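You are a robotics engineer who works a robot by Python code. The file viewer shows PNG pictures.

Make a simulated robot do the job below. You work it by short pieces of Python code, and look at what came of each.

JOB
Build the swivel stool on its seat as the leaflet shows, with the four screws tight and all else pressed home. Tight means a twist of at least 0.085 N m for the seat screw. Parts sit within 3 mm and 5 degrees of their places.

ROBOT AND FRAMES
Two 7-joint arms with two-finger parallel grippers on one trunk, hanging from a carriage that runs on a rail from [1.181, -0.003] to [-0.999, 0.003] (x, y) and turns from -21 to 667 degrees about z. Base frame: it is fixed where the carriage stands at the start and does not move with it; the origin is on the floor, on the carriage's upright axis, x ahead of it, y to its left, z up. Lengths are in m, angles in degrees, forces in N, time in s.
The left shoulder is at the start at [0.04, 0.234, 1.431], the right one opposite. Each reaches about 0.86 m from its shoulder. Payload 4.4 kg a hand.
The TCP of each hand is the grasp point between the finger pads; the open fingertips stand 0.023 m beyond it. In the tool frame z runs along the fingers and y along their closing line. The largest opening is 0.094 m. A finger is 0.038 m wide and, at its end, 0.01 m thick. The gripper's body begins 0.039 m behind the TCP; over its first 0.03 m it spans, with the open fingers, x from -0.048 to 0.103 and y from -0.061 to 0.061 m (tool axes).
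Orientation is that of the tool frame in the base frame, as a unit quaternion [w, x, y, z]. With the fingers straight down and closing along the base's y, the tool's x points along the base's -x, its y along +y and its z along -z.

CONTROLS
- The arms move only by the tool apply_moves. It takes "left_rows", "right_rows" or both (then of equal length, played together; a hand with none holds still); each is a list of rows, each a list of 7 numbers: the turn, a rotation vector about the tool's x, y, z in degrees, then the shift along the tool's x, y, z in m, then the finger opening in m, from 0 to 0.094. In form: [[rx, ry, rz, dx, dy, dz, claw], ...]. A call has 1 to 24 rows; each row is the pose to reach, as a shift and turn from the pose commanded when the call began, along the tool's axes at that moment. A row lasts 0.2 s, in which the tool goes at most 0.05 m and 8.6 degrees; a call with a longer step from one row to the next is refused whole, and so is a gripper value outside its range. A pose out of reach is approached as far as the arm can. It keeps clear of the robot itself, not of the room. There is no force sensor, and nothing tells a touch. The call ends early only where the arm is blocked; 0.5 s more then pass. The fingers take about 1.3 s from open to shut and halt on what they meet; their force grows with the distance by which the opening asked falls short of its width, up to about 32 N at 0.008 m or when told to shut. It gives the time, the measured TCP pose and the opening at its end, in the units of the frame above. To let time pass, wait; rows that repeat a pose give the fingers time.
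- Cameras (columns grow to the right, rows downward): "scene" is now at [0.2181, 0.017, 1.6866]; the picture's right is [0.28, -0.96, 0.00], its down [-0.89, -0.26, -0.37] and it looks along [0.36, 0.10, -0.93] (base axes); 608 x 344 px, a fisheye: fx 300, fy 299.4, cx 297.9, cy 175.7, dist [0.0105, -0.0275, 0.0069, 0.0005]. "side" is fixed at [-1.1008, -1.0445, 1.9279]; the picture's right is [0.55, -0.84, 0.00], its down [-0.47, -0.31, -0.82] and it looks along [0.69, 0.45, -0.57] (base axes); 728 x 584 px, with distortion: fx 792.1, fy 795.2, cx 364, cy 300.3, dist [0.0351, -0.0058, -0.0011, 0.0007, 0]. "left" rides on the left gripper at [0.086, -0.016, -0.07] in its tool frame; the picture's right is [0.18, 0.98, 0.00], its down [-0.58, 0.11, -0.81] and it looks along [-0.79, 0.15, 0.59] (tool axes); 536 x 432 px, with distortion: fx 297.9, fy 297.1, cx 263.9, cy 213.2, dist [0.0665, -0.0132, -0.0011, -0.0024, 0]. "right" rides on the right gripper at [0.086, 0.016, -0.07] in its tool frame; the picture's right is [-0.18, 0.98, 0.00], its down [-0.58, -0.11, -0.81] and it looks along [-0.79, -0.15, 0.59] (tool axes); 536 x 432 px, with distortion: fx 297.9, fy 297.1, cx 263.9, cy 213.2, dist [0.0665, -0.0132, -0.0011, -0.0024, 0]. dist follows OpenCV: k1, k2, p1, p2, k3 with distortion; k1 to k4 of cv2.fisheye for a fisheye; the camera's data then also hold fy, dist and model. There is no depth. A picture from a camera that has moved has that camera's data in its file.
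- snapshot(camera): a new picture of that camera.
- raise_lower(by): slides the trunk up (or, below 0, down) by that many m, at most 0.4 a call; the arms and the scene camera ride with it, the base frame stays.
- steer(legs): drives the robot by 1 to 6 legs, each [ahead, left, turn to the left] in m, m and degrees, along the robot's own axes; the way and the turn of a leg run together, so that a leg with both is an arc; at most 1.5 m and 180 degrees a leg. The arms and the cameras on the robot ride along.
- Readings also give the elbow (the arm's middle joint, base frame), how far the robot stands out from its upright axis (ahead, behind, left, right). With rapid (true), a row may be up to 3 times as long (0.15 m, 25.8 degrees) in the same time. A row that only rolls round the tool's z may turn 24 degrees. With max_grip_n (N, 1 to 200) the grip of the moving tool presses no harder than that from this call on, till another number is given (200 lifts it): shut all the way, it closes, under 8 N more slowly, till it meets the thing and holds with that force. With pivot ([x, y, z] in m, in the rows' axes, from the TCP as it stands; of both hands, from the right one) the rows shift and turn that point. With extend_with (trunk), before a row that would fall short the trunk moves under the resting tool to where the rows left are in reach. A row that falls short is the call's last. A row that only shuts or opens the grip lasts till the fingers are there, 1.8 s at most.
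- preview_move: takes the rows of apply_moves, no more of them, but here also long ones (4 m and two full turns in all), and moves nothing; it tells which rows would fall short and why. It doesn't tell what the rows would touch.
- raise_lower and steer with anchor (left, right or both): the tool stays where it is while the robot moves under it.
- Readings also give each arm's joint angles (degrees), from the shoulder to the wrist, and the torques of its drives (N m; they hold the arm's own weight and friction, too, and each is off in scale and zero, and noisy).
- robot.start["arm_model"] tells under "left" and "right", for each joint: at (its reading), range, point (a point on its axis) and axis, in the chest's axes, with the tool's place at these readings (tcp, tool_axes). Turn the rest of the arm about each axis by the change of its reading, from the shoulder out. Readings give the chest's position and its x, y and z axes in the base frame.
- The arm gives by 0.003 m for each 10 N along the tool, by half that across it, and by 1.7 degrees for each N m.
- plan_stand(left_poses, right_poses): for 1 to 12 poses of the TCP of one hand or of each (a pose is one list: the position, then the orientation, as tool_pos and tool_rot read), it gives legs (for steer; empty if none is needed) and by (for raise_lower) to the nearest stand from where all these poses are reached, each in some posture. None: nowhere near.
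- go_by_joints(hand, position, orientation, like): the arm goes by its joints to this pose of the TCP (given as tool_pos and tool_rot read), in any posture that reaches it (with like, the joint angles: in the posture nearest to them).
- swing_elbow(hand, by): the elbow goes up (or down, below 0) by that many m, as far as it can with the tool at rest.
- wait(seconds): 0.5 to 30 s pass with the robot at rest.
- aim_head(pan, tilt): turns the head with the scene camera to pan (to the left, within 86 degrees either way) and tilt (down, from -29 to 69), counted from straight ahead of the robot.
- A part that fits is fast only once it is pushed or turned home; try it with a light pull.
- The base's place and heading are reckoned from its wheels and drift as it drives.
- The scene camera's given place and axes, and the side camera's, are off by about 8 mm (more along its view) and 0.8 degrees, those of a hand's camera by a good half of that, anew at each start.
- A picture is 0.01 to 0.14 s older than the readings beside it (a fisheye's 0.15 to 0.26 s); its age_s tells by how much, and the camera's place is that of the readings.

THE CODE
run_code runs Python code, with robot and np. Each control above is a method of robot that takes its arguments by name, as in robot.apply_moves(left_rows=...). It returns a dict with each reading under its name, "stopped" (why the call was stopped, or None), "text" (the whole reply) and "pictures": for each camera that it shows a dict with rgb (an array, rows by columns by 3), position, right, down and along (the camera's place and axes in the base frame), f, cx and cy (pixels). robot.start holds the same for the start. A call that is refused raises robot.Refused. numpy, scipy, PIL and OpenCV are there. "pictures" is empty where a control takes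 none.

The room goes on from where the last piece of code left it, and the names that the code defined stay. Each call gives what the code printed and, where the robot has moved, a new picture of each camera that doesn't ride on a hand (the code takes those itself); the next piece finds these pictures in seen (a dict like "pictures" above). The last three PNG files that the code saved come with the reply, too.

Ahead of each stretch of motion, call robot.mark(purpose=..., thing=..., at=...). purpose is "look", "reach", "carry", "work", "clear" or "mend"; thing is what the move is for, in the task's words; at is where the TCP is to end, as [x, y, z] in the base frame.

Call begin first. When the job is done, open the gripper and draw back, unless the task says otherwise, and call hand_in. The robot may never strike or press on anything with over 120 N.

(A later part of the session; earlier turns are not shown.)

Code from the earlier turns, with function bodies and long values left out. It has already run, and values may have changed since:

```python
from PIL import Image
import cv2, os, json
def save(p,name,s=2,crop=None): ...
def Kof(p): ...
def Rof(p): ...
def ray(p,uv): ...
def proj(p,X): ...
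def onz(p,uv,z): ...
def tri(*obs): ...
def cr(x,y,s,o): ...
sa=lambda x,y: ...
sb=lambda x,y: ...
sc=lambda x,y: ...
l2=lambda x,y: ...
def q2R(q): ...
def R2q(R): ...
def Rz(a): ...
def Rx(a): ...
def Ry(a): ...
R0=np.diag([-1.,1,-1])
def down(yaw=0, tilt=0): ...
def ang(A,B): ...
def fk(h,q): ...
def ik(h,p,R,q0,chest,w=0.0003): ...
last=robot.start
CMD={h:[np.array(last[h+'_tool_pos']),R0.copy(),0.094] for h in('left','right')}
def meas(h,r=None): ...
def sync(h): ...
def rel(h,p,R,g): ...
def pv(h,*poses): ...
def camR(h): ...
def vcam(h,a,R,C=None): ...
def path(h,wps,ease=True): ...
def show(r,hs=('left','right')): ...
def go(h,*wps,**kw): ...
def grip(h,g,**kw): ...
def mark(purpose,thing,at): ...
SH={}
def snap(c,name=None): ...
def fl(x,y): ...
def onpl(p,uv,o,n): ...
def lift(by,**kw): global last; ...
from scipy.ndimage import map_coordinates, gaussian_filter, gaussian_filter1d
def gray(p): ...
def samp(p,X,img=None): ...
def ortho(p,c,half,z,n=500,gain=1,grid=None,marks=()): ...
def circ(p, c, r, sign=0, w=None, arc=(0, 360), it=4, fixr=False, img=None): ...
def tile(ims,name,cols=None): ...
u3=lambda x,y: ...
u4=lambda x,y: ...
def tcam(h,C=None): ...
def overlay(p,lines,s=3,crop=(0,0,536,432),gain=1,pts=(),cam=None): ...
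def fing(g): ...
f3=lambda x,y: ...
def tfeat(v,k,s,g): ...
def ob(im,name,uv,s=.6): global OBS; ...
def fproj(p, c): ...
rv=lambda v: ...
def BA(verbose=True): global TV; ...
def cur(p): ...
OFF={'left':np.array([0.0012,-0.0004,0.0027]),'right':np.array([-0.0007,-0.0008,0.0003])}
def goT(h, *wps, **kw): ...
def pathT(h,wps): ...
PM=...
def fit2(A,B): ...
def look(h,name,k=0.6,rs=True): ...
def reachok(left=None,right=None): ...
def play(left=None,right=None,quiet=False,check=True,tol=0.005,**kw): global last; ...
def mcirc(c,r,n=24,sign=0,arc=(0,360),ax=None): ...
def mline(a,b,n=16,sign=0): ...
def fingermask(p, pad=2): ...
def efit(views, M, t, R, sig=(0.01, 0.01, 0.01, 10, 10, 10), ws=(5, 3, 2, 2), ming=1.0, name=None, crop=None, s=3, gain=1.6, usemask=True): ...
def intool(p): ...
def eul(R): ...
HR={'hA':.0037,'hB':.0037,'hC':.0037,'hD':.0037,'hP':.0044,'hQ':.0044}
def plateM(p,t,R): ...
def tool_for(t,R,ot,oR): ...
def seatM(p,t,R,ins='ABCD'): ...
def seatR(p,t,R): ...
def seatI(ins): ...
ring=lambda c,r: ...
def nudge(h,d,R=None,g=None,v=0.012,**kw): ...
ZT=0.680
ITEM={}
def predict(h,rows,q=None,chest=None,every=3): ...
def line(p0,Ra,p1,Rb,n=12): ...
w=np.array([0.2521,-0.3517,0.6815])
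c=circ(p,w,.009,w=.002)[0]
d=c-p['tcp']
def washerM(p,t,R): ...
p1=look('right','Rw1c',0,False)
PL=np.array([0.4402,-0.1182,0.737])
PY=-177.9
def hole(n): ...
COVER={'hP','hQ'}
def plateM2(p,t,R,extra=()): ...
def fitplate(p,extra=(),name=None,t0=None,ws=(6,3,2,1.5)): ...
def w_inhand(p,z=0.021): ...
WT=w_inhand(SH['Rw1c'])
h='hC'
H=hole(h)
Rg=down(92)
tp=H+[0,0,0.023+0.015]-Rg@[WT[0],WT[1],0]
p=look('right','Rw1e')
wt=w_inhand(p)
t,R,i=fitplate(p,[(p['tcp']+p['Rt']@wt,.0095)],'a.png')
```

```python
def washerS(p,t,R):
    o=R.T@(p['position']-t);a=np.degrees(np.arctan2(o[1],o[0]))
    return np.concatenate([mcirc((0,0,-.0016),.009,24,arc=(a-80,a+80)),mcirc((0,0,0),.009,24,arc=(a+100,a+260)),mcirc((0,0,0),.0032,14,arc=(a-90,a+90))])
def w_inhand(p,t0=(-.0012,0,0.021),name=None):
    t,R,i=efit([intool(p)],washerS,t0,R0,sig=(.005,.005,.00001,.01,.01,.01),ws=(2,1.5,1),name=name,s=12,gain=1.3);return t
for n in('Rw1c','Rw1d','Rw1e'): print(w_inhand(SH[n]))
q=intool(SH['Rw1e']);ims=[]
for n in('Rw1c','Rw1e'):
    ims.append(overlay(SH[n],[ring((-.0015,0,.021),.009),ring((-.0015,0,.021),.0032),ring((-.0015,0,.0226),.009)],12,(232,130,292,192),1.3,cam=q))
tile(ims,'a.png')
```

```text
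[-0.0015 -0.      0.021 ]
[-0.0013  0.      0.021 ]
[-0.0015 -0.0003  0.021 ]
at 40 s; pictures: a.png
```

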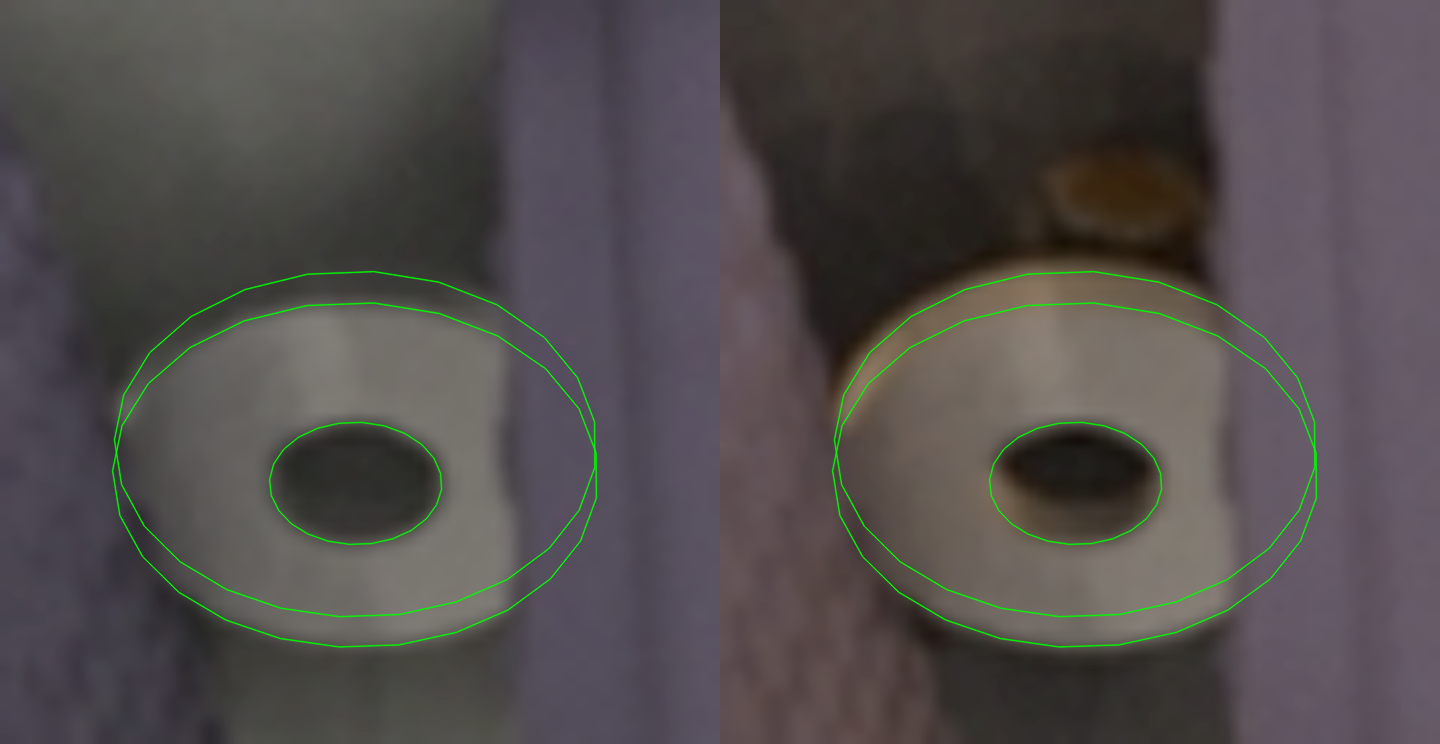

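```python
WTH=0.0024
def washerS(p,t,R):
    o=R.T@(p['position']-t);a=np.degrees(np.arctan2(o[1],o[0]))
    return np.concatenate([mcirc((0,0,-WTH),.009,24,arc=(a-80,a+80)),mcirc((0,0,0),.009,24,arc=(a+100,a+260)),mcirc((0,0,0),.0032,14,arc=(a-90,a+90))])
def w_inhand(p,t0=(-.001,0,0.0205),name=None):
    t,R,i=efit([intool(p)],washerS,t0,R0,sig=(.005,.005,.00001,.01,.01,.01),ws=(2,1.5,1),name=name,s=12,gain=1.3);return t
def hole_tool(p,h,wt=None,r=.0105,name=None):
    t,R,i=fitplate(p,[(p['tcp']+p['Rt']@wt,r)] if wt is not None else (),name)
    ht=p['Rt'].T@(t+R@np.r_[PM[h],0]-p['tcp']);print('  plate',t,eul(R),i['n'],i['med'],i['sd'][:3],'hole in tool',np.round(ht*1e3,2));return ht
def tmove(h,d,**kw): return nudge(h,CMD[h][1]@np.array(d),**kw)
WT=w_inhand(SH['Rw1e']);print(WT)
ht=hole_tool(SH['Rw1e'],'hC',WT)
mark('carry','washer',hole('hC')+[0,0,0.023])
tmove('right',(ht[0]-WT[0],ht[1]-WT[1],ht[2]-0.023-0.002),v=0.006)
p=look('right','Rw1f');WT=w_inhand(p);print(WT);ht=hole_tool(p,'hC',WT,name='b.png')
Image.fromarray(overlay(p,[ring(ht,.0037)],10,(225,125,300,195),1.5,cam=intool(p))).save('a.png')
```

```text
[-0.0013  0.      0.0205]
  plate [ 0.4405 -0.1197  0.7372] [-177.91   -0.01    0.46] 78 0.1 [0.09 0.13 0.08] hole in tool [-1.47  1.48 34.88]
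right pos [ 0.5026 -0.1691  0.7634] err [ 1.9 -1.9 -0.9] rot [-0.   0.2  0.1] grip 0.0159 q [27.6, 19.8, -43.4, 78.8, 32.5, -88.2, -57.3] elb [0.2248, -0.34, 0.9634] tq [15.71, 2.21, 4.86, 5.94, -0.15, 0.16, -0.07]
t 41.3 chest [-0.0005, 0.0005, 1.2718] stopped None
Rw1f tcp [ 0.5024 -0.1698  0.7638] off [ 1.7 -2.6 -0.5] cam-meas [-0.4 -1.4  0.8] rot [0.21 0.2  0.08]
[-0.0013  0.0001  0.0205]
  plate [ 0.4404 -0.1183  0.737 ] [-177.77   -0.03   -0.29] 49 0.08 [0.22 0.24 0.14] hole in tool [-1.73 -0.12 27.09]
at 41 s; pictures: scene, side, b.png, a.png
```

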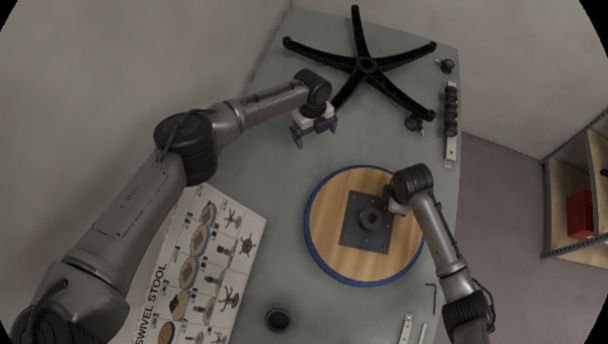

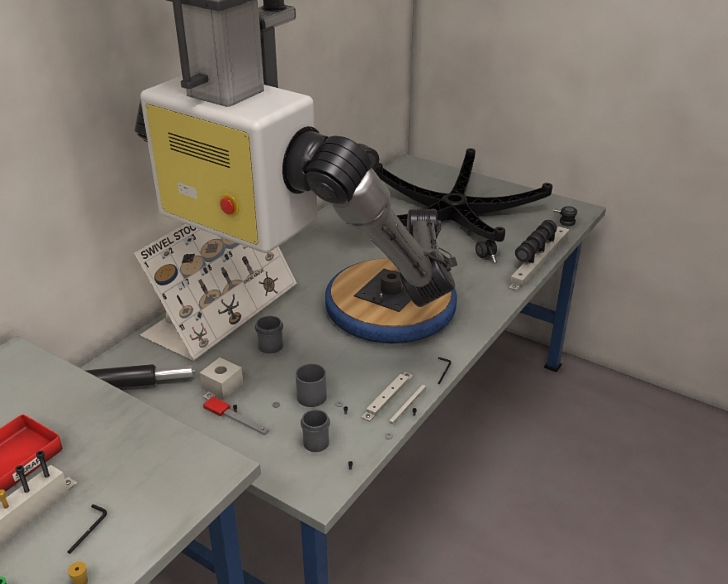

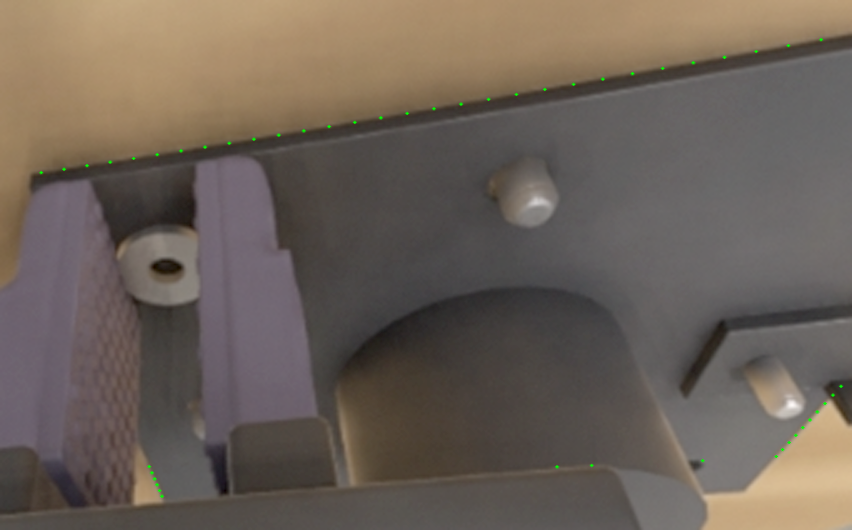

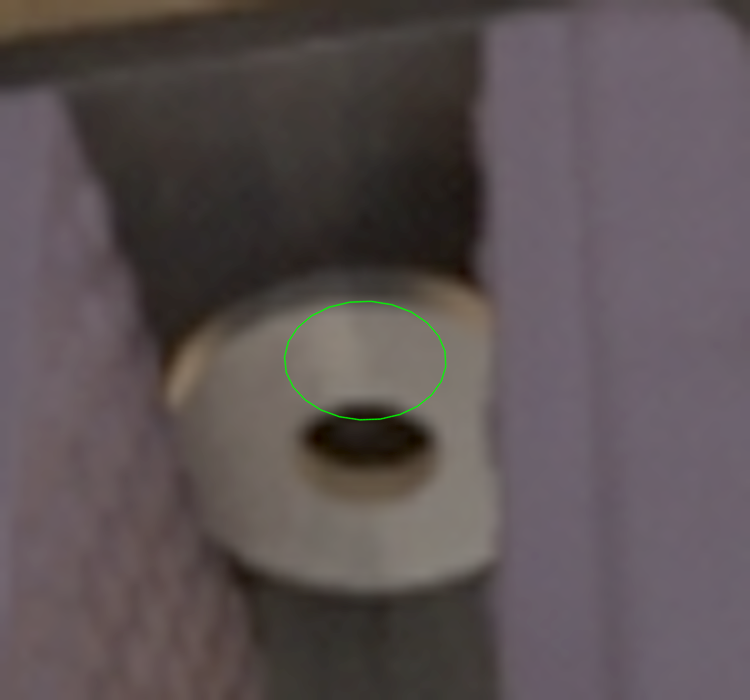

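```python
PF={}
for n,t,y in [('L3',(.1614,-.1106,.6837),.25),('L4',(.1614,-.1106,.6837),.25),('L6',(.151,-.175,.6837),-7),('R3',(0.4386,-0.1174,0.7674),-178),('R5',(0.4414,-0.1172,0.7373),-178),('R4',(0.4409,-0.1186,0.7501),-178)]:
    t,R,i=efit([cur(SH[n])],plateM,t,Rz(y),ws=(5,3,2,2));PF[n]=(t,R)
def inframe(p,t,R):
    p=cur(p);return {**{k:v for k,v in p.items() if k!='hand'},'position':R.T@(p['position']-t),'right':R.T@p['right'],'down':R.T@p['down'],'along':R.T@p['along'],'_fixed':True}
PF['Rw1e']=fitplate(SH['Rw1e'])[:2]
ims=[]
for n in('L3','L6','Rw1e','R3'):
    q=inframe(SH[n],*PF[n]);u=proj(q,(0.06,0,0.008));r=int(0.035*298/np.linalg.norm(q['position']-[.06,0,0]))+6
    c=(int(max(u[0]-r,0)),int(max(u[1]-r,0)),int(min(u[0]+r,536)),int(u[1]+r));s=600/(2*r)
    pad=[(0.04,-.012,.004),(0.04,.012,.004),(.08,.012,.004),(.08,-.012,.004),(0.04,-.012,.004)]
    ims.append(overlay(q,[pad,ring((.055,0,.004),.003),ring((.055,0,.018),.003)],s,c,1.8,cam=q));print(n,c,s)
tile(ims,'a.png',2)
```

```text
L3 (218, 53, 280, 115) 9.67741935483871
L6 (147, 101, 261, 215) 5.2631578947368425
Rw1e (454, 143, 536, 253) 5.454545454545454
R3 (299, 197, 381, 279) 7.317073170731708
at 41 s; pictures: a.png
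```

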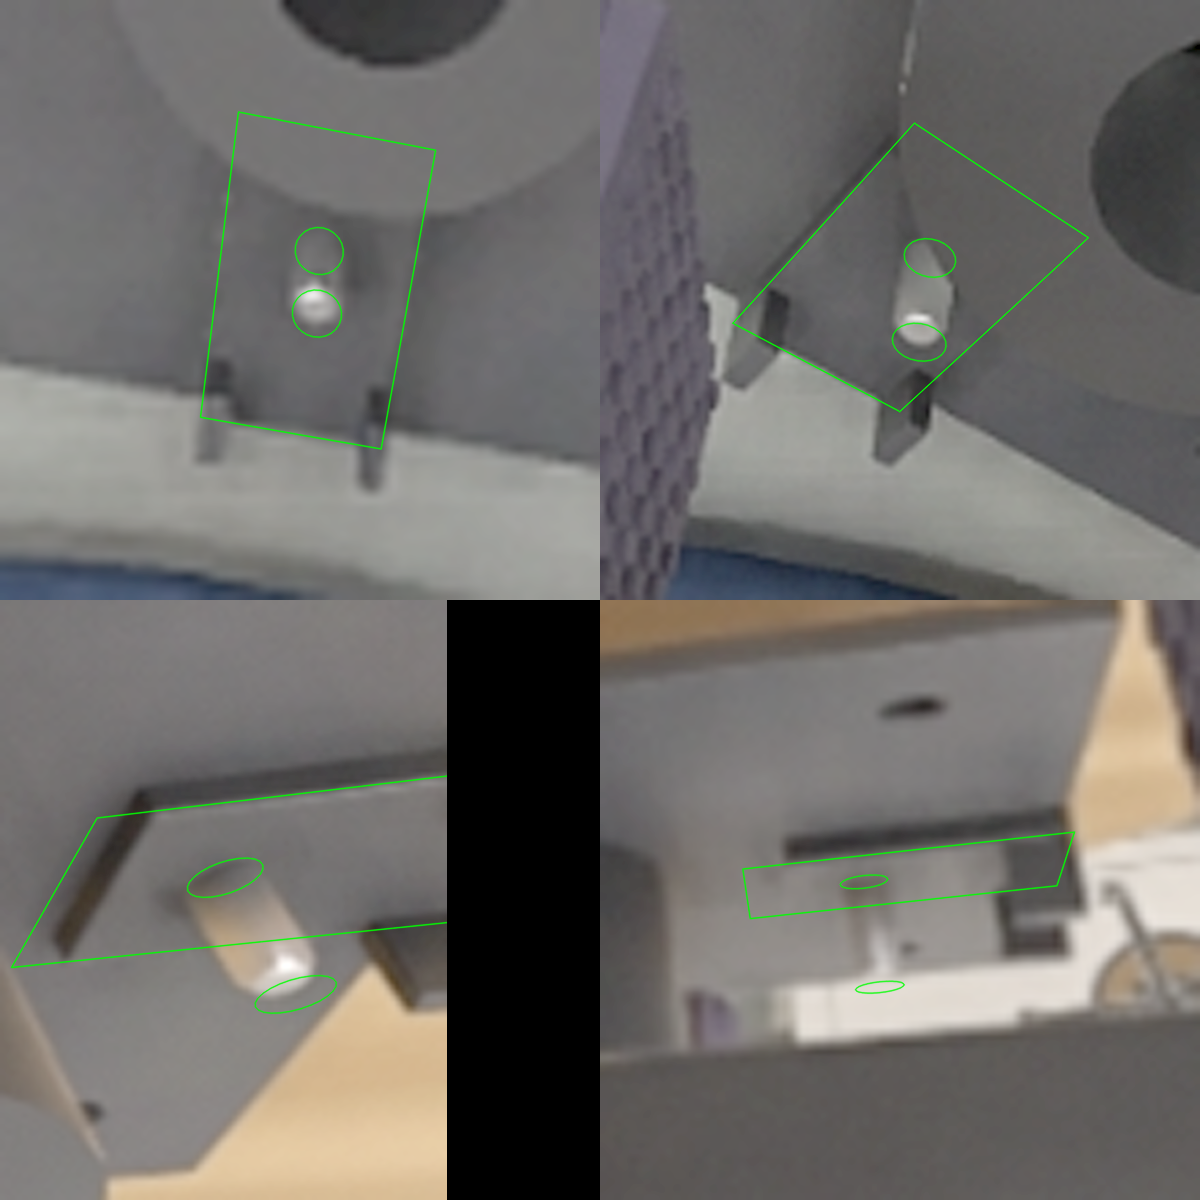

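```python
def cylM(o,c,r,z0,z1,n=12,top=True,base=True):
    # outline of an upright cylinder seen from o
    d=o[:2]-np.array(c[:2]);D=np.linalg.norm(d);a=np.degrees(np.arctan2(d[1],d[0]));b=np.degrees(np.arccos(min(r/D,1)));m=[]
    for s in(1,-1):
        e=np.array(c[:2])+r*np.array([np.cos(np.radians(a+s*b)),np.sin(np.radians(a+s*b))]);m.append(mline((*e,z0),(*e,z1),n))
    if base: m.append(mcirc((*c[:2],z0),r,2*n,arc=(a-b+5,a+b-5)))
    if top: m.append(mcirc((*c[:2],z1),r,3*n))
    return np.concatenate(m)
LEVER_ON=False
def plateM2(p,t,R,extra=()):
    m=[mcirc((*PM[n],0),HR[n],20) for n in HR if n not in COVER]
    cs=[(*PM['corn'+k],0) for k in 'ABCD'];o=R.T@(p['position']-t)
    for a,b in zip(cs,cs[1:]+cs[:1]):
        mid=(np.array(a)+b)/2
        if (o-mid)[:2]@mid[:2]<0: m.append(mline(a,b,40))
        else: m.append(mline(np.array(a)-[0,0,.003],np.array(b)-[0,0,.003],40))
    for s in(1,-1):
        if s*o[1]>.03: m+=[mline((.046,s*.012,0),(.07,s*.012,0),8),mline((.046,s*.012,.003),(.07,s*.012,.003),8)]
    m=np.concatenate(m);k=np.ones(len(m),bool)
    for z in np.linspace(.004,.04,12):
        q=m[:,:3]+(o-m[:,:3])*((z-m[:,2])/(o[2]-m[:,2]+1e-9))[:,None]; k&=~(np.linalg.norm(q[:,:2],axis=1)<.032)
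    m=np.concatenate([m[k],mcirc((0,0,.04),.0142,24),cylM(o,(0,0),.03,0,.04,14)]);k=np.ones(len(m),bool)
    for c,r in extra:
        c=R.T@(np.array(c)-t);d=m[:,:3]-o;d/=np.linalg.norm(d,axis=1)[:,None];k&=np.linalg.norm(np.cross(c-o,d),axis=1)>r
    return m[k]
def fitplate(p,extra=(),name=None,t0=None,ws=(6,3,2,1.5),tl=.1):
    return efit([cur(p)],lambda a,b,c:plateM2(a,b,c,extra),PL if t0 is None else t0,Rz(PY),sig=(.004,.004,.004,tl,tl,.4),ws=ws,name=name,s=2.5,ming=1.5)
hole_tool(SH['Rw1e'],'hC',WT,name='a.png');ht=hole_tool(SH['Rw1f'],'hC',WT,name='b.png')
```

```text
plate [ 0.4404 -0.1188  0.7371] [-178.28    0.01   -0.04] 134 0.32 [0.08 0.12 0.1 ] hole in tool [-1.97  1.89 35.43]
  plate [ 0.4413 -0.1193  0.7389] [-178.42    0.77   -0.76] 92 0.11 [0.18 0.4  0.28] hole in tool [-0.06 -0.39 24.73]
at 41 s; pictures: a.png, b.png
```

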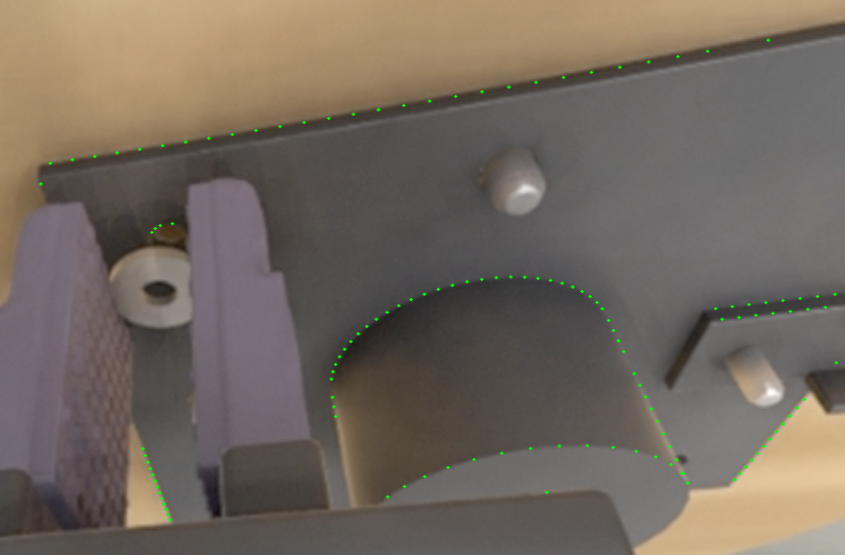

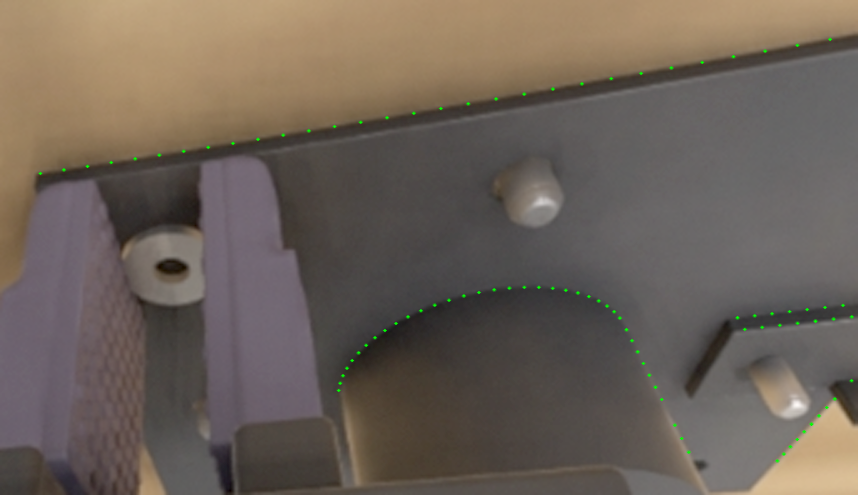

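```python
GAM={'v':1.0}
def efit(views,M,t,R,sig=(.01,.01,.01,10,10,10),ws=(5,3,2,2),ming=1.0,name=None,crop=None,s=3,gain=1.6,usemask=True,spx=.4):
    t0=np.array(t,float);R0_=R.copy();x=np.zeros(6);sg=np.r_[sig[:3],np.radians(sig[3:])]
    for w in ws:
        D=[]
        for p in views:
            Rk=rv(x[3:])@R0_;tk=t0+x[:3];m=M(p,tk,Rk) if callable(M) else M
            X=m[:,:3]@Rk.T+tk;uv=proj(p,X);tu=proj(p,X+1e-4*m[:,3:6]@Rk.T)-uv;tu/=np.linalg.norm(tu,axis=1)[:,None]+1e-12;nn=np.c_[tu[:,1],-tu[:,0]]
            H,W=p['rgb'].shape[:2];ok=(uv[:,0]>2)&(uv[:,0]<W-3)&(uv[:,1]>2)&(uv[:,1]<H-3)&((X-p['position'])@p['along']>0.01)
            if usemask:
                if '_m' not in p: p['_m']=fingermask(p)
                ok[ok]=p['_m'][uv[ok,1].round().astype(int),uv[ok,0].round().astype(int)]==0
            o=np.arange(-w-1,w+1.01,.1);tu=np.c_[-nn[:,1],nn[:,0]];I=0
            g=(gray(p)/255)**GAM['v']
            for dt in(-1,0,1):
                Q=uv[:,None,:]+nn[:,None,:]*o[None,:,None]+dt*tu[:,None,:];I=I+map_coordinates(g,[Q[...,1],Q[...,0]],order=3,mode='nearest')/3
            G=gaussian_filter1d(I,5,axis=1,order=1,mode='nearest')*10
            G=np.where(m[:,6:7]==0,np.abs(G),G*m[:,6:7]);G[:,:10]=0;G[:,-10:]=0;j=G.argmax(1)
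            gm=G.max(1)/(I[np.arange(len(j)),j]+(12/255)**GAM['v'])*100/GAM['v'];ok&=(gm>ming)&(j>10)&(j<len(o)-11)
            D.append((p,m[ok,:3],(uv+nn*o[j][:,None])[ok],nn[ok],np.minimum(gm[ok]/(4*ming),1)))
        def f(x):
            Rk=rv(x[3:])@R0_
            return np.concatenate([((fproj(p,(m@Rk.T+t0+x[:3]-p['position'])@Rof(p))-e)*nn).sum(1) for p,m,e,nn,wt in D])
        wt=np.concatenate([d[4] for d in D])
        for it in range(10):
            r=f(x);J=np.array([(f(x+1e-6*e)-r)/1e-6 for e in np.eye(6)]).T
            c=max(w/2*.6**it,.5);Wt=wt**2/(1+(r/c)**2)/spx**2
            A=J.T@(J*Wt[:,None])+np.diag(1/sg**2);x=x-np.linalg.solve(A,J.T@(Wt*r)+x/sg**2)
    t=t0+x[:3];R=rv(x[3:])@R0_;sd=np.sqrt(np.diag(np.linalg.inv(A)))
    info=dict(n=len(r),med=round(float(np.median(np.abs(r))),2) if len(r) else -1,sd=np.round(np.r_[sd[:3]*1e3,np.degrees(sd[3:])],2))
    if name:
        ims=[]
        for p,m,e,nn,wt in D:
            uv=proj(p,m@R.T+t).reshape(-1,2);H,W=p['rgb'].shape[:2]
            c=crop or (max(int(uv[:,0].min())-15,0),max(int(uv[:,1].min())-15,0),min(int(uv[:,0].max())+15,W),min(int(uv[:,1].max())+15,H))
            sc=s if s else min(750/(c[2]-c[0]),600/(c[3]-c[1]))
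            im=overlay(p,[],sc,c,gain,cam=p)
            for u in uv: cv2.circle(im,tuple(np.round(((u-c[:2]+.5)*sc-.5)*16).astype(int)),16,(0,255,0),-1,cv2.LINE_AA,4)
            ims.append(im)
        tile(ims,name)
    return t,R,info
for g in(0.3,1.0,2.2):
    GAM['v']=g;print(g)
    for n in('Rw1e','Rw1f','R5','L15'): hole_tool(SH[n],'hC',WT)
```

```text
0.3
  plate [ 0.4404 -0.1188  0.7371] [-178.3     0.01   -0.03] 133 0.33 [0.05 0.09 0.08] hole in tool [-1.99  1.92 35.44]
  plate [ 0.4416 -0.1199  0.739 ] [-178.09    0.29   -0.02] 90 0.2 [0.12 0.2  0.18] hole in tool [ 0.22 -0.92 24.53]
  plate [ 0.4413 -0.1171  0.7373] [-177.9    -0.14   -0.15] 276 0.28 [0.05 0.22 0.08] hole in tool [-99.26 -78.75  96.58]
  plate [ 0.4396 -0.1182  0.7387] [-177.87   -0.14    0.12] 247 0.16 [0.31 0.39 0.21] hole in tool [-246.4    97.62  133.06]
1.0
  plate [ 0.4404 -0.1189  0.7372] [-178.29    0.     -0.01] 134 0.32 [0.05 0.09 0.07] hole in tool [-1.83  1.85 35.3 ]
  plate [ 0.4416 -0.1201  0.739 ] [-178.07    0.27   -0.01] 89 0.2 [0.12 0.2  0.18] hole in tool [ 0.32 -1.02 24.48]
  plate [ 0.4413 -0.1176  0.7375] [-177.89   -0.11   -0.17] 281 0.29 [0.05 0.22 0.08] hole in tool [-98.81 -78.68  96.26]
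  plate [ 0.4402 -0.1175  0.739 ] [-177.85   -0.13    0.13] 248 0.13 [0.29 0.37 0.2 ] hole in tool [-245.57   97.53  132.62]
2.2
  plate [ 0.4405 -0.1193  0.7374] [-178.25    0.01    0.03] 131 0.27 [0.05 0.09 0.07] hole in tool [-1.54  1.77 35.05]
  plate [ 0.4416 -0.1202  0.739 ] [-178.04    0.25   -0.02] 90 0.17 [0.12 0.19 0.18] hole in tool [ 0.41 -1.03 24.49]
  plate [ 0.4411 -0.1181  0.7377] [-177.92   -0.02   -0.16] 279 0.2 [0.05 0.21 0.08] hole in tool [-98.42 -78.53  95.86]
  plate [ 0.4409 -0.1166  0.7393] [-177.9    -0.14    0.13] 249 0.16 [0.29 0.37 0.19] hole in tool [-244.6    97.38  132.11]
at 41 s; pictures: none, as the robot has not moved
```

```python
GAM['v']=2.0
def edges_at(p,m,t,R,w=1.5,ming=1.5):
    X=m[:,:3]@R.T+t;uv=proj(p,X);tu=proj(p,X+1e-4*m[:,3:6]@R.T)-uv;tu/=np.linalg.norm(tu,axis=1)[:,None]+1e-12;nn=np.c_[tu[:,1],-tu[:,0]]
    H,W=p['rgb'].shape[:2];ok=(uv[:,0]>2)&(uv[:,0]<W-3)&(uv[:,1]>2)&(uv[:,1]<H-3)
    if '_m' not in p: p['_m']=fingermask(p)
    ok[ok]=p['_m'][uv[ok,1].round().astype(int),uv[ok,0].round().astype(int)]==0
    o=np.arange(-w-1,w+1.01,.1);g=(gray(p)/255)**GAM['v'];I=0
    for dt in(-1,0,1):
        Q=uv[:,None,:]+nn[:,None,:]*o[None,:,None]+dt*tu[:,None,:];I=I+map_coordinates(g,[Q[...,1],Q[...,0]],order=3,mode='nearest')/3
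    G0=gaussian_filter1d(I,5,axis=1,order=1,mode='nearest')*10;G=np.abs(G0);G[:,:10]=0;G[:,-10:]=0;j=G.argmax(1);k=np.arange(len(j))
    ok&=(G.max(1)/(I[k,j]+(12/255)**GAM['v'])*100/GAM['v']>ming)&(j>10)&(j<len(o)-11)
    return ok,uv+nn*o[j][:,None],o[j],np.sign(G0[k,j]),X
def selftemplate(p,m,t,R,w=1.5,ming=3):
    ok,e,o,sg,X=edges_at(p,m,t,R,w,ming)
    Y=p['position']+ray(p,e[ok])*np.linalg.norm(X[ok]-p['position'],axis=1)[:,None]
    return np.c_[(Y-t)@R,m[ok,3:6],sg[ok]]
p=cur(SH['Rw1e']);ex=[(p['tcp']+p['Rt']@WT,.0105)];t,R,i=fitplate(p,ex);print(t,eul(R),i)
m=plateM2(p,t,R,ex);ok,e,o,sg,X=edges_at(p,m,t,R)
im=overlay(p,[],3,(170,90,536,300),1.5)
for u,oo in zip(e[ok],o[ok]): cv2.circle(im,tuple(((u-(170,90)+.5)*3).astype(int)),2,(255,0,0) if oo>.4 else (0,0,255) if oo<-.4 else (0,255,0),-1)
Image.fromarray(im).save('a.png')
TM=selftemplate(p,m,t,R)
q=cur(SH['Rw1f']);t2,R2,i=efit([q],TM,t,R,sig=(.003,.003,.003,.1,.1,.15),ws=(5,3,1.5,1),ming=2);print(t2,eul(R2),i)
for pp,a,b in((p,t,R),(q,t2,R2)): print(np.round(pp['Rt'].T@(a+b@np.r_[PM['hC'],0]-pp['tcp'])*1e3,2))
```

```text
[ 0.4405 -0.1192  0.7374] [-178.26    0.01    0.02] {'n': 131, 'med': 0.27, 'sd': array([0.05, 0.09, 0.07, 0.07, 0.04, 0.04])}
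[ 0.4406 -0.1189  0.7378] [-178.11   -0.08   -0.02] {'n': 92, 'med': 0.1, 'sd': array([0.07, 0.13, 0.1 , 0.09, 0.05, 0.05])}
[-1.58  1.79 35.09]
[-0.87  0.05 26.14]
at 41 s; pictures: a.png
```

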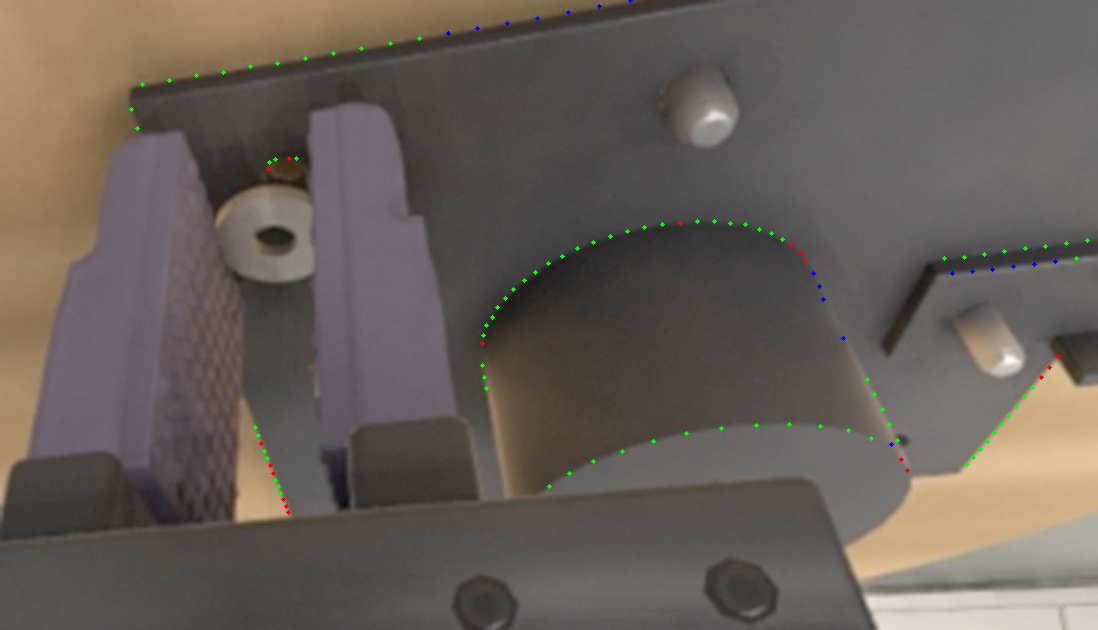

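```python
tmove('right',(0.0003,0,0.0039),v=0.004)
q=look('right','Rw1g',0,False);t2,R2,i=efit([cur(q)],TM,t,R,sig=(.003,.003,.003,.1,.1,.15),ws=(5,3,1.5,1),ming=2);print(t2,eul(R2),i)
ht=q['Rt'].T@(t2+R2@np.r_[PM['hC'],0]-q['tcp']);print(ht,w_inhand(q))
Image.fromarray(overlay(q,[ring(ht,.0037)],10,(225,125,300,195),2,cam=intool(q))).save('a.png')
```

```text
right pos [ 0.5016 -0.1709  0.7597] err [ 0.9 -3.4 -0.7] rot [-0.2 -0.   0. ] grip 0.0159 q [27.5, 19.6, -43.4, 78.3, 32.4, -87.7, -57.5] elb [0.2268, -0.3403, 0.9639] tq [15.06, 1.27, 4.54, 4.85, -0.33, 0.38, -0.03]
t 41.9 chest [-0.0005, 0.0005, 1.2718] stopped None
Rw1g tcp [ 0.502  -0.1711  0.7608] off [ 1.3 -3.6  0.5] cam-meas [ 0.8 -0.4  2.3] rot [-0.2  -0.01 -0.03]
[ 0.44   -0.1196  0.7373] [-178.15   -0.07   -0.01] {'n': 78, 'med': 0.09, 'sd': array([0.07, 0.14, 0.11, 0.09, 0.05, 0.06])}
[-0.0014  0.0002  0.0236] [-0.001   0.0002  0.0205]
at 42 s; pictures: scene, side, a.png
```

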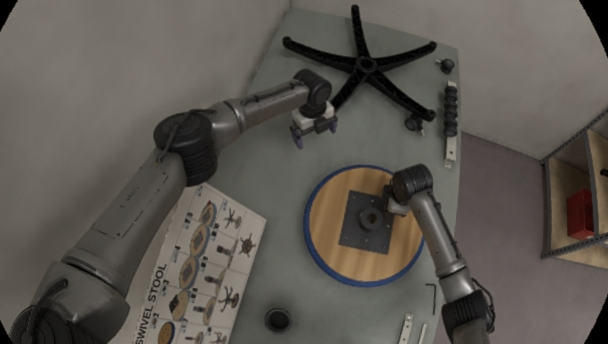

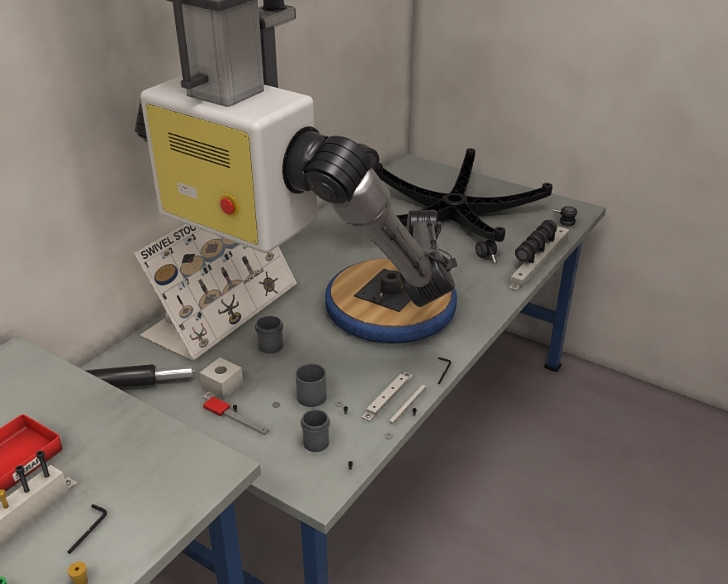

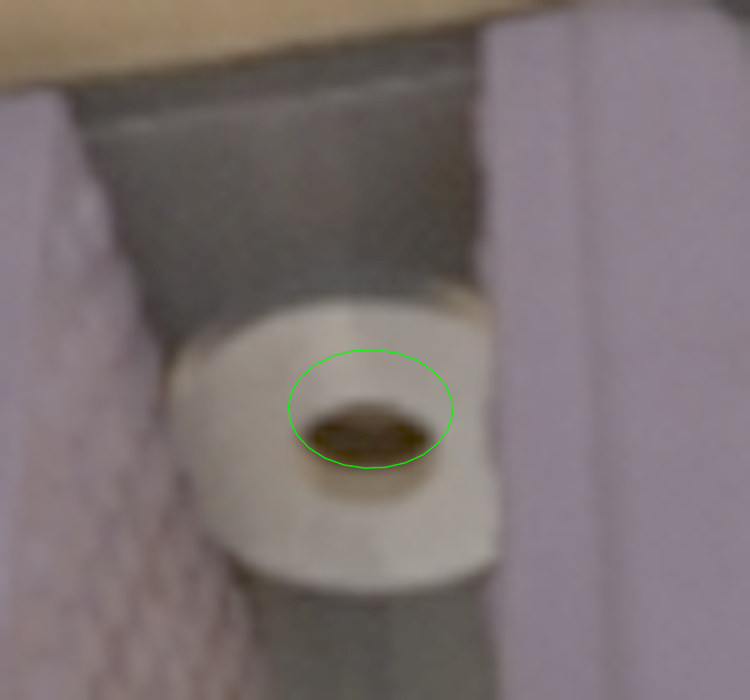

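```python
COVER.add('hC')
mark('clear','washer',CMD['right'][0]+[0,0,0.03])
grip('right',0.028,quiet=True)
nudge('right',(0,0,0.022),v=0.015,quiet=True)
p=look('right','Rw1h');save(p,'a.png',3,(130,60,536,280))
w=ITEM['w4']
mark('reach','washer',w+[0,0,0.0215])
goT('right',((0.47,-0.21,0.81),None,None),((0.25,-0.31,0.83),None,None),((0.03,-0.335,0.815),down(92),None))
p=look('right','Rv1');save(p,'b.png',3,(0,0,536,290))
def box(x,y,z):
    L=[[(x[0],y[0],k),(x[1],y[0],k),(x[1],y[1],k),(x[0],y[1],k),(x[0],y[0],k)] for k in z]
    return L+[[(a,b,z[0]),(a,b,z[1])] for a in x for b in y]
def xf(L,t,R): return [np.array(l)@R.T+t for l in L]
q=SH['L5'];S=cur(SH['side1'])
Image.fromarray(overlay(S,xf(box((-.026,.026),(-.047,.047),(-.058,-.039))+[ring((0,0,-.069),.048)],q['tcp'],q['Rt']),10,(290,280,370,365),1.5)).save('c.png')
```

```text
Rw1h tcp [ 0.5023 -0.1701  0.7827] off [ 1.6 -2.6  0.3] cam-meas [-0.1 -1.   1. ] rot [-0.13 -0.13  0.01]
right pos [ 0.0281 -0.3324  0.8153] err [-0.3 -0.   0.3] rot [ 0.  -0.2 -0.5] grip 0.0278 q [-52.7, 71.8, -33.1, 138.1, 3.1, -58.9, -18.2] elb [-0.0491, -0.585, 1.1721] tq [-2.29, 7.78, 1.05, 5.57, -0.06, 0.02, -0.1]
t 47.1 chest [-0.0003, 0.0003, 1.2724] stopped None
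Rv1 tcp [ 0.0282 -0.3337  0.8156] off [-0.2 -1.3  0.6] cam-meas [ 0.2 -2.5  0.6] rot [ 0.07 -0.06 -0.48]
at 47 s; pictures: scene, side, a.png, b.png, c.png
```

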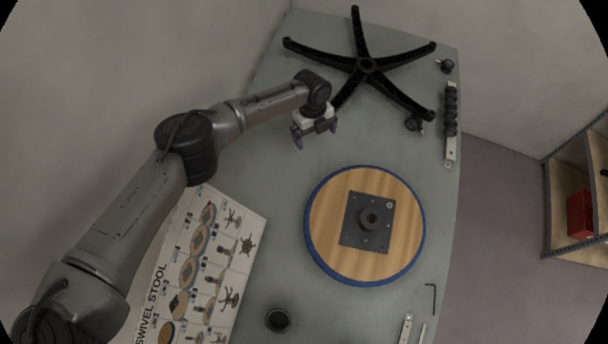

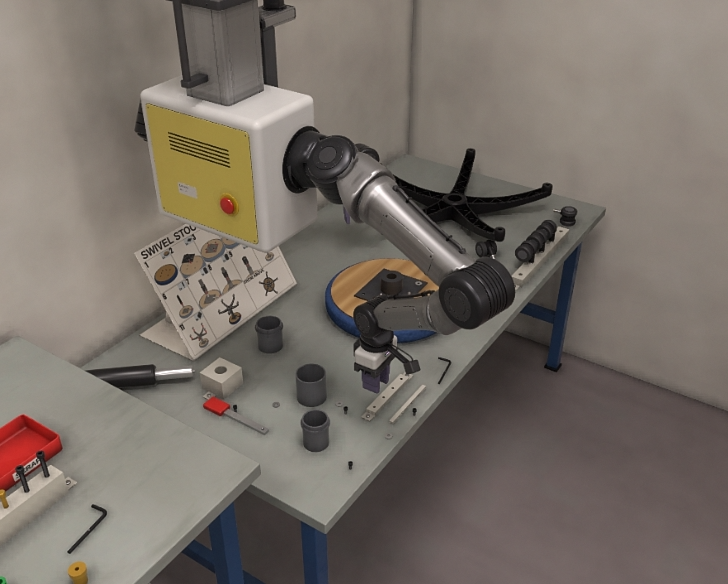

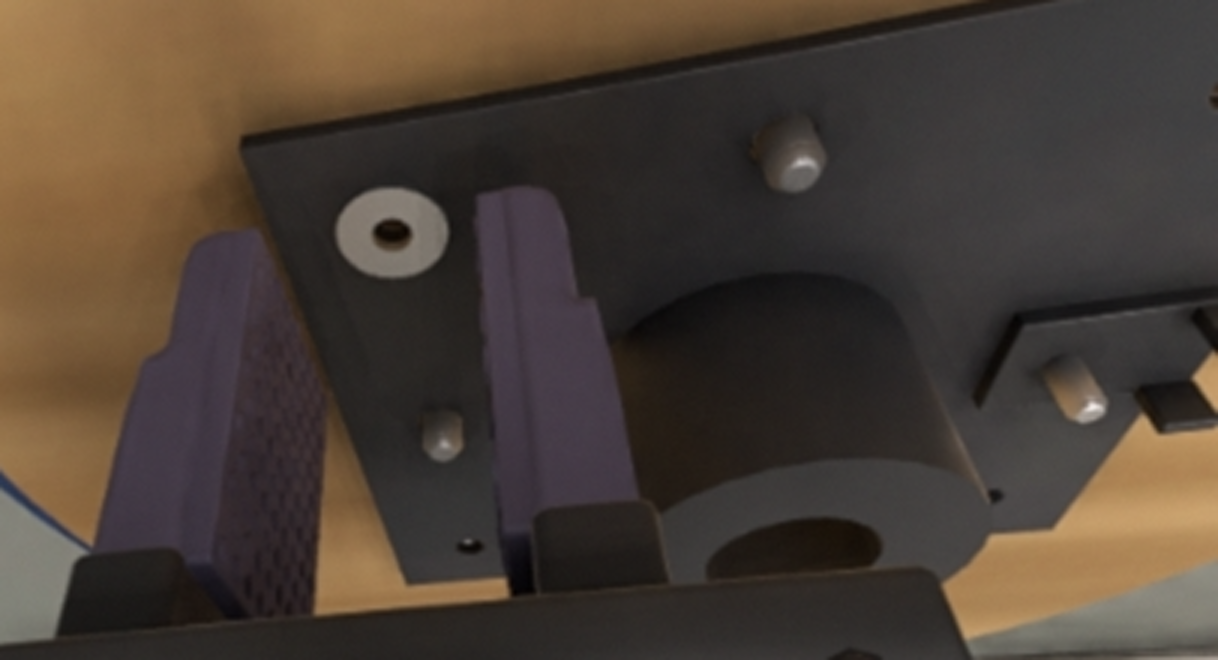

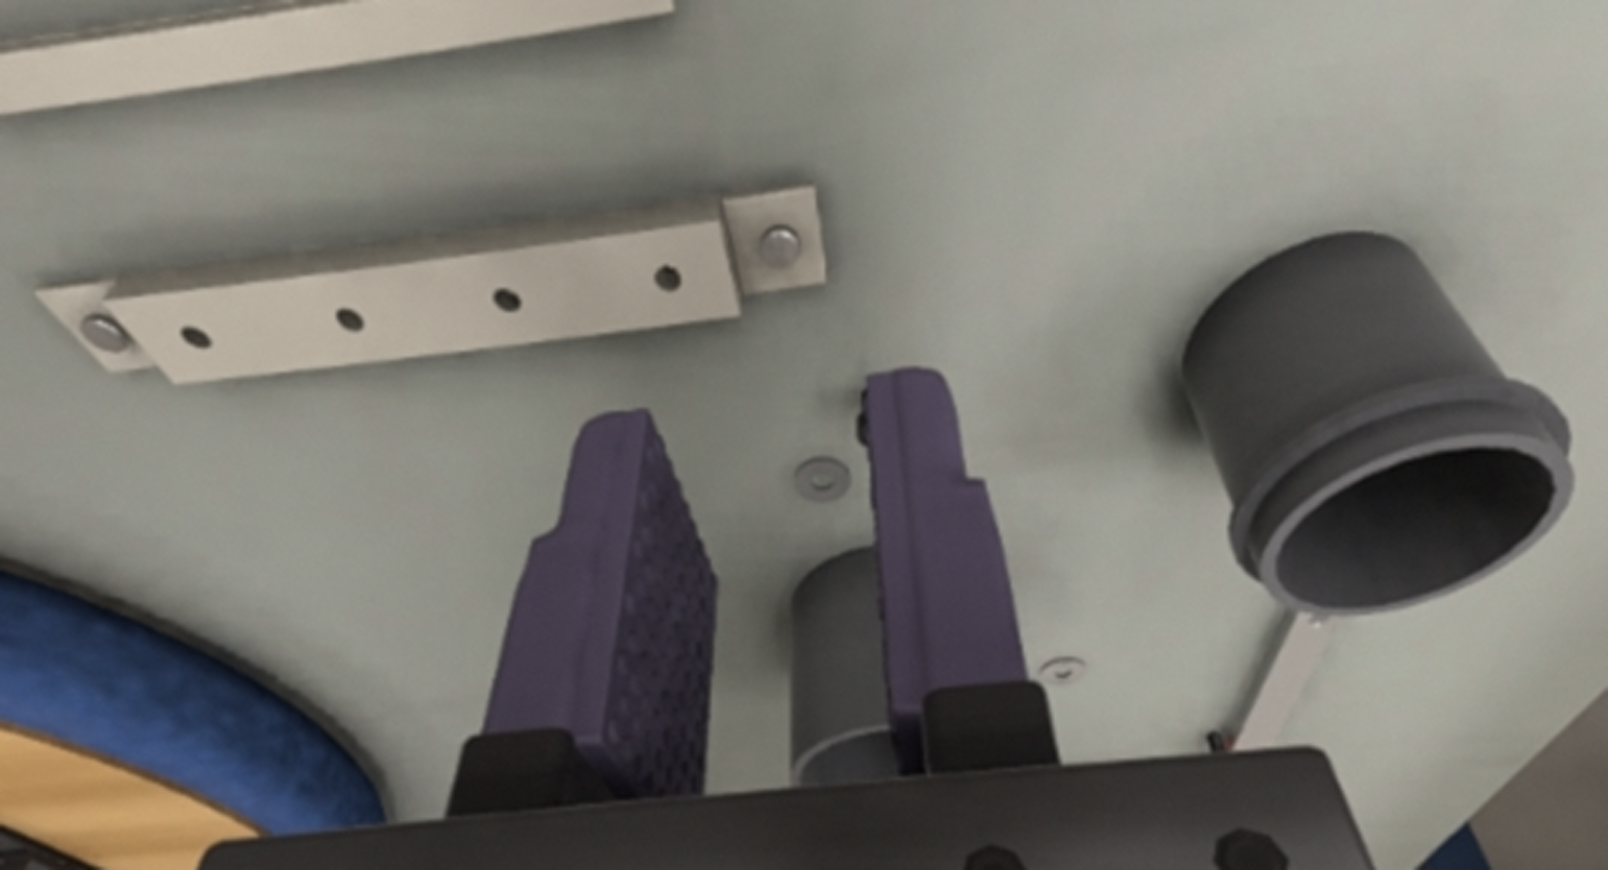

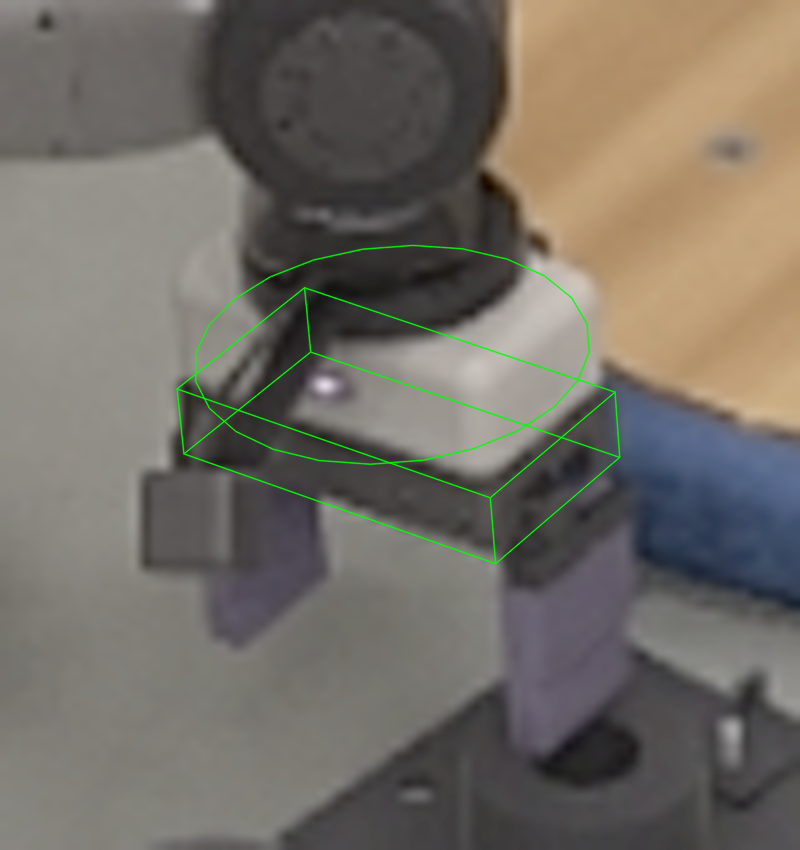

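```python
GAM['v']=1.5
def find_washer(p,w,span=0.012):
    p=cur(p);best=None;th=np.linspace(0,2*np.pi,24,endpoint=False);u=np.c_[np.cos(th),np.sin(th),0*th]
    g=np.arange(-span,span+1e-9,.0005);C=np.stack(np.meshgrid(g,g),-1).reshape(-1,2);C=np.c_[C+w[:2],np.full(len(C),ZT+WTH)]
    img=gaussian_filter(gray(p),.5).astype(np.float32)
    I=[samp(p,C[:,None,:]+r*u[None],img) for r in(.0024,.004,.0082,.0098)]
    sc=np.abs(I[0]-I[1]).clip(0,15).mean(1)+np.abs(I[2]-I[3]).clip(0,15).mean(1)-.5*np.abs(I[1]-I[2]).clip(0,15).mean(1)
    c=C[sc.argmax()];t,R,i=efit([p],washerM,c,np.eye(3),sig=(.002,.002,.00001,.01,.01,.01),ws=(1.5,1),ming=.5);return t,i,round(float(sc.max()),1)
def hover_washer(n,w,yaw,via=(),xo=0,g=0.028):
    Rg=down(yaw);tp=np.r_[w[:2],ZT+0.023]-Rg@[xo,0,0]
    mark('reach','washer',tp)
    goT('right',*via,(tp+[0,0,0.04],Rg,g),(tp+[0,0,0.02],None,None,0.02))
    p=look('right',n+'a');c,i,s=find_washer(p,w);print('washer',c,i,s,'in tool',p['Rt'].T@(c-p['tcp']))
    Image.fromarray(overlay(p,[ring(c,.009)],3,(100,40,436,270),1.3)).save('a.png');return c,s
def pick_washer(n,c,yaw,xo=0):
    p=SH[n+'a'];Rg=down(yaw);d=c-Rg@[xo,0,0]-p['tcp'];d[2]=ZT+0.023-0.0014-(p['tcp'][2]+CMD['right'][0][2]+OFF['right'][2])/2
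    go('right',(CMD['right'][0]+[d[0],d[1],d[2]+.007],Rg,None,0.011),(CMD['right'][0]+d,None,None,0.005))
    p=look('right',n+'b',0,False);t,R,i=efit([intool(p)],washerM,(xo,0,.0205),R0,sig=(.005,.005,.003,.01,.01,.01),ws=(6,3,1.5),ming=.7);print('before closing',t,i)
    Image.fromarray(overlay(p,[],4,(170,90,370,250),1.3)).save('b.png')
    if abs(t[1])>0.004 or abs(t[0]-xo)>.004 or t[2]>0.0225: print('CHECK');return None
    grip('right',0.0);p=look('right',n+'c',0,False)
    t,R,i=efit([intool(p)],washerM,(t[0],0,.0205),R0,sig=(.005,.005,.00001,.01,.01,.01),ws=(4,2,1.5),ming=.7);print('held',t,i,last['right_gripper_width'])
    Image.fromarray(overlay(p,[ring(t,.009)],5,(190,110,340,230),1.3,cam=intool(p))).save('c.png');return t
print(find_washer(SH['Rv1'],ITEM['w2']),find_washer(SH['Rv1'],ITEM['w1']))
c,s=hover_washer('Rw2',ITEM['w4'],92)
if s>6 and np.linalg.norm(c[:2]-ITEM['w4'][:2])<.008: WT=pick_washer('Rw2',c,92)
```

```text
(array([ 0.0334, -0.2319,  0.6824]), {'n': 53, 'med': 0.16, 'sd': array([0.08, 0.11, 0.01, 0.01, 0.01, 0.01])}, 13.7) (array([-0.0505, -0.1102,  0.6824]), {'n': 8, 'med': 0.22, 'sd': array([0.26, 0.56, 0.01, 0.01, 0.01, 0.01])}, 18.7)
right pos [ 0.0103 -0.3793  0.7219] err [ 1.1  0.5 -0.8] rot [-0.1 -0.1 -0.1] grip 0.0278 q [-46.1, 66.5, -38.9, 118.0, 3.4, -44.0, -22.6] elb [-0.0677, -0.5674, 1.1416] tq [-3.59, 9.19, 0.78, 4.26, -0.06, -0.02, -0.06]
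t 48.5 chest [0.0006, -0.0005, 1.2735] stopped None
Rw2a tcp [ 0.0099 -0.3798  0.7224] off [ 0.7 -0.  -0.2] cam-meas [-0.8 -1.   1.1] rot [ 0.03 -0.03  0.1 ]
washer [ 0.0082 -0.3828  0.6824] {'n': 70, 'med': 0.2, 'sd': array([0.04, 0.04, 0.01, 0.01, 0.01, 0.01])} 24.5 in tool [0.003  0.0019 0.04  ]
right pos [ 0.0086 -0.3834  0.7043] err [ 1.1 -0.6  2.6] rot [ 0.   0.  -0.1] grip 0.0278 q [-44.2, 64.2, -40.0, 114.0, 3.9, -42.3, -24.4] elb [-0.0686, -0.5606, 1.1261] tq [-3.82, 9.23, 0.76, 2.68, -0.12, 0.02, -0.05]
t 49.8 chest [0.0007, -0.0006, 1.2736] stopped None
Rw2b tcp [ 0.0076 -0.3833  0.7044] off [ 0.1 -0.5  2.6] cam-meas [-2.1  0.3  0.1] rot [0.14 0.04 0.06]
before closing [-0.0006 -0.0006  0.0216] {'n': 72, 'med': 0.09, 'sd': array([0.31, 0.07, 0.32, 0.01, 0.01, 0.01])}
right pos [ 0.0076 -0.3822  0.7024] err [0.1 0.6 0.7] rot [ 0.   0.  -0.1] grip 0.0158 q [-44.2, 64.3, -40.0, 114.0, 4.0, -42.2, -24.4] elb [-0.0686, -0.5606, 1.1261] tq [-4.03, 9.2, 0.61, 3.5, 0.02, 0.27, -0.05]
t 50.6 chest [0.0006, -0.0007, 1.2734] stopped None
Rw2c tcp [ 0.0079 -0.3833  0.7033] off [ 0.4 -0.5  1.6] cam-meas [ 0.7 -2.2  1.8] rot [ 0.12  0.11 -0.02]
held [-0.0004  0.0001  0.0205] {'n': 41, 'med': 0.11, 'sd': array([0.05, 0.05, 0.01, 0.01, 0.01, 0.01])} 0.0158
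at 51 s; pictures: scene, side, a.png, b.png, c.png
```

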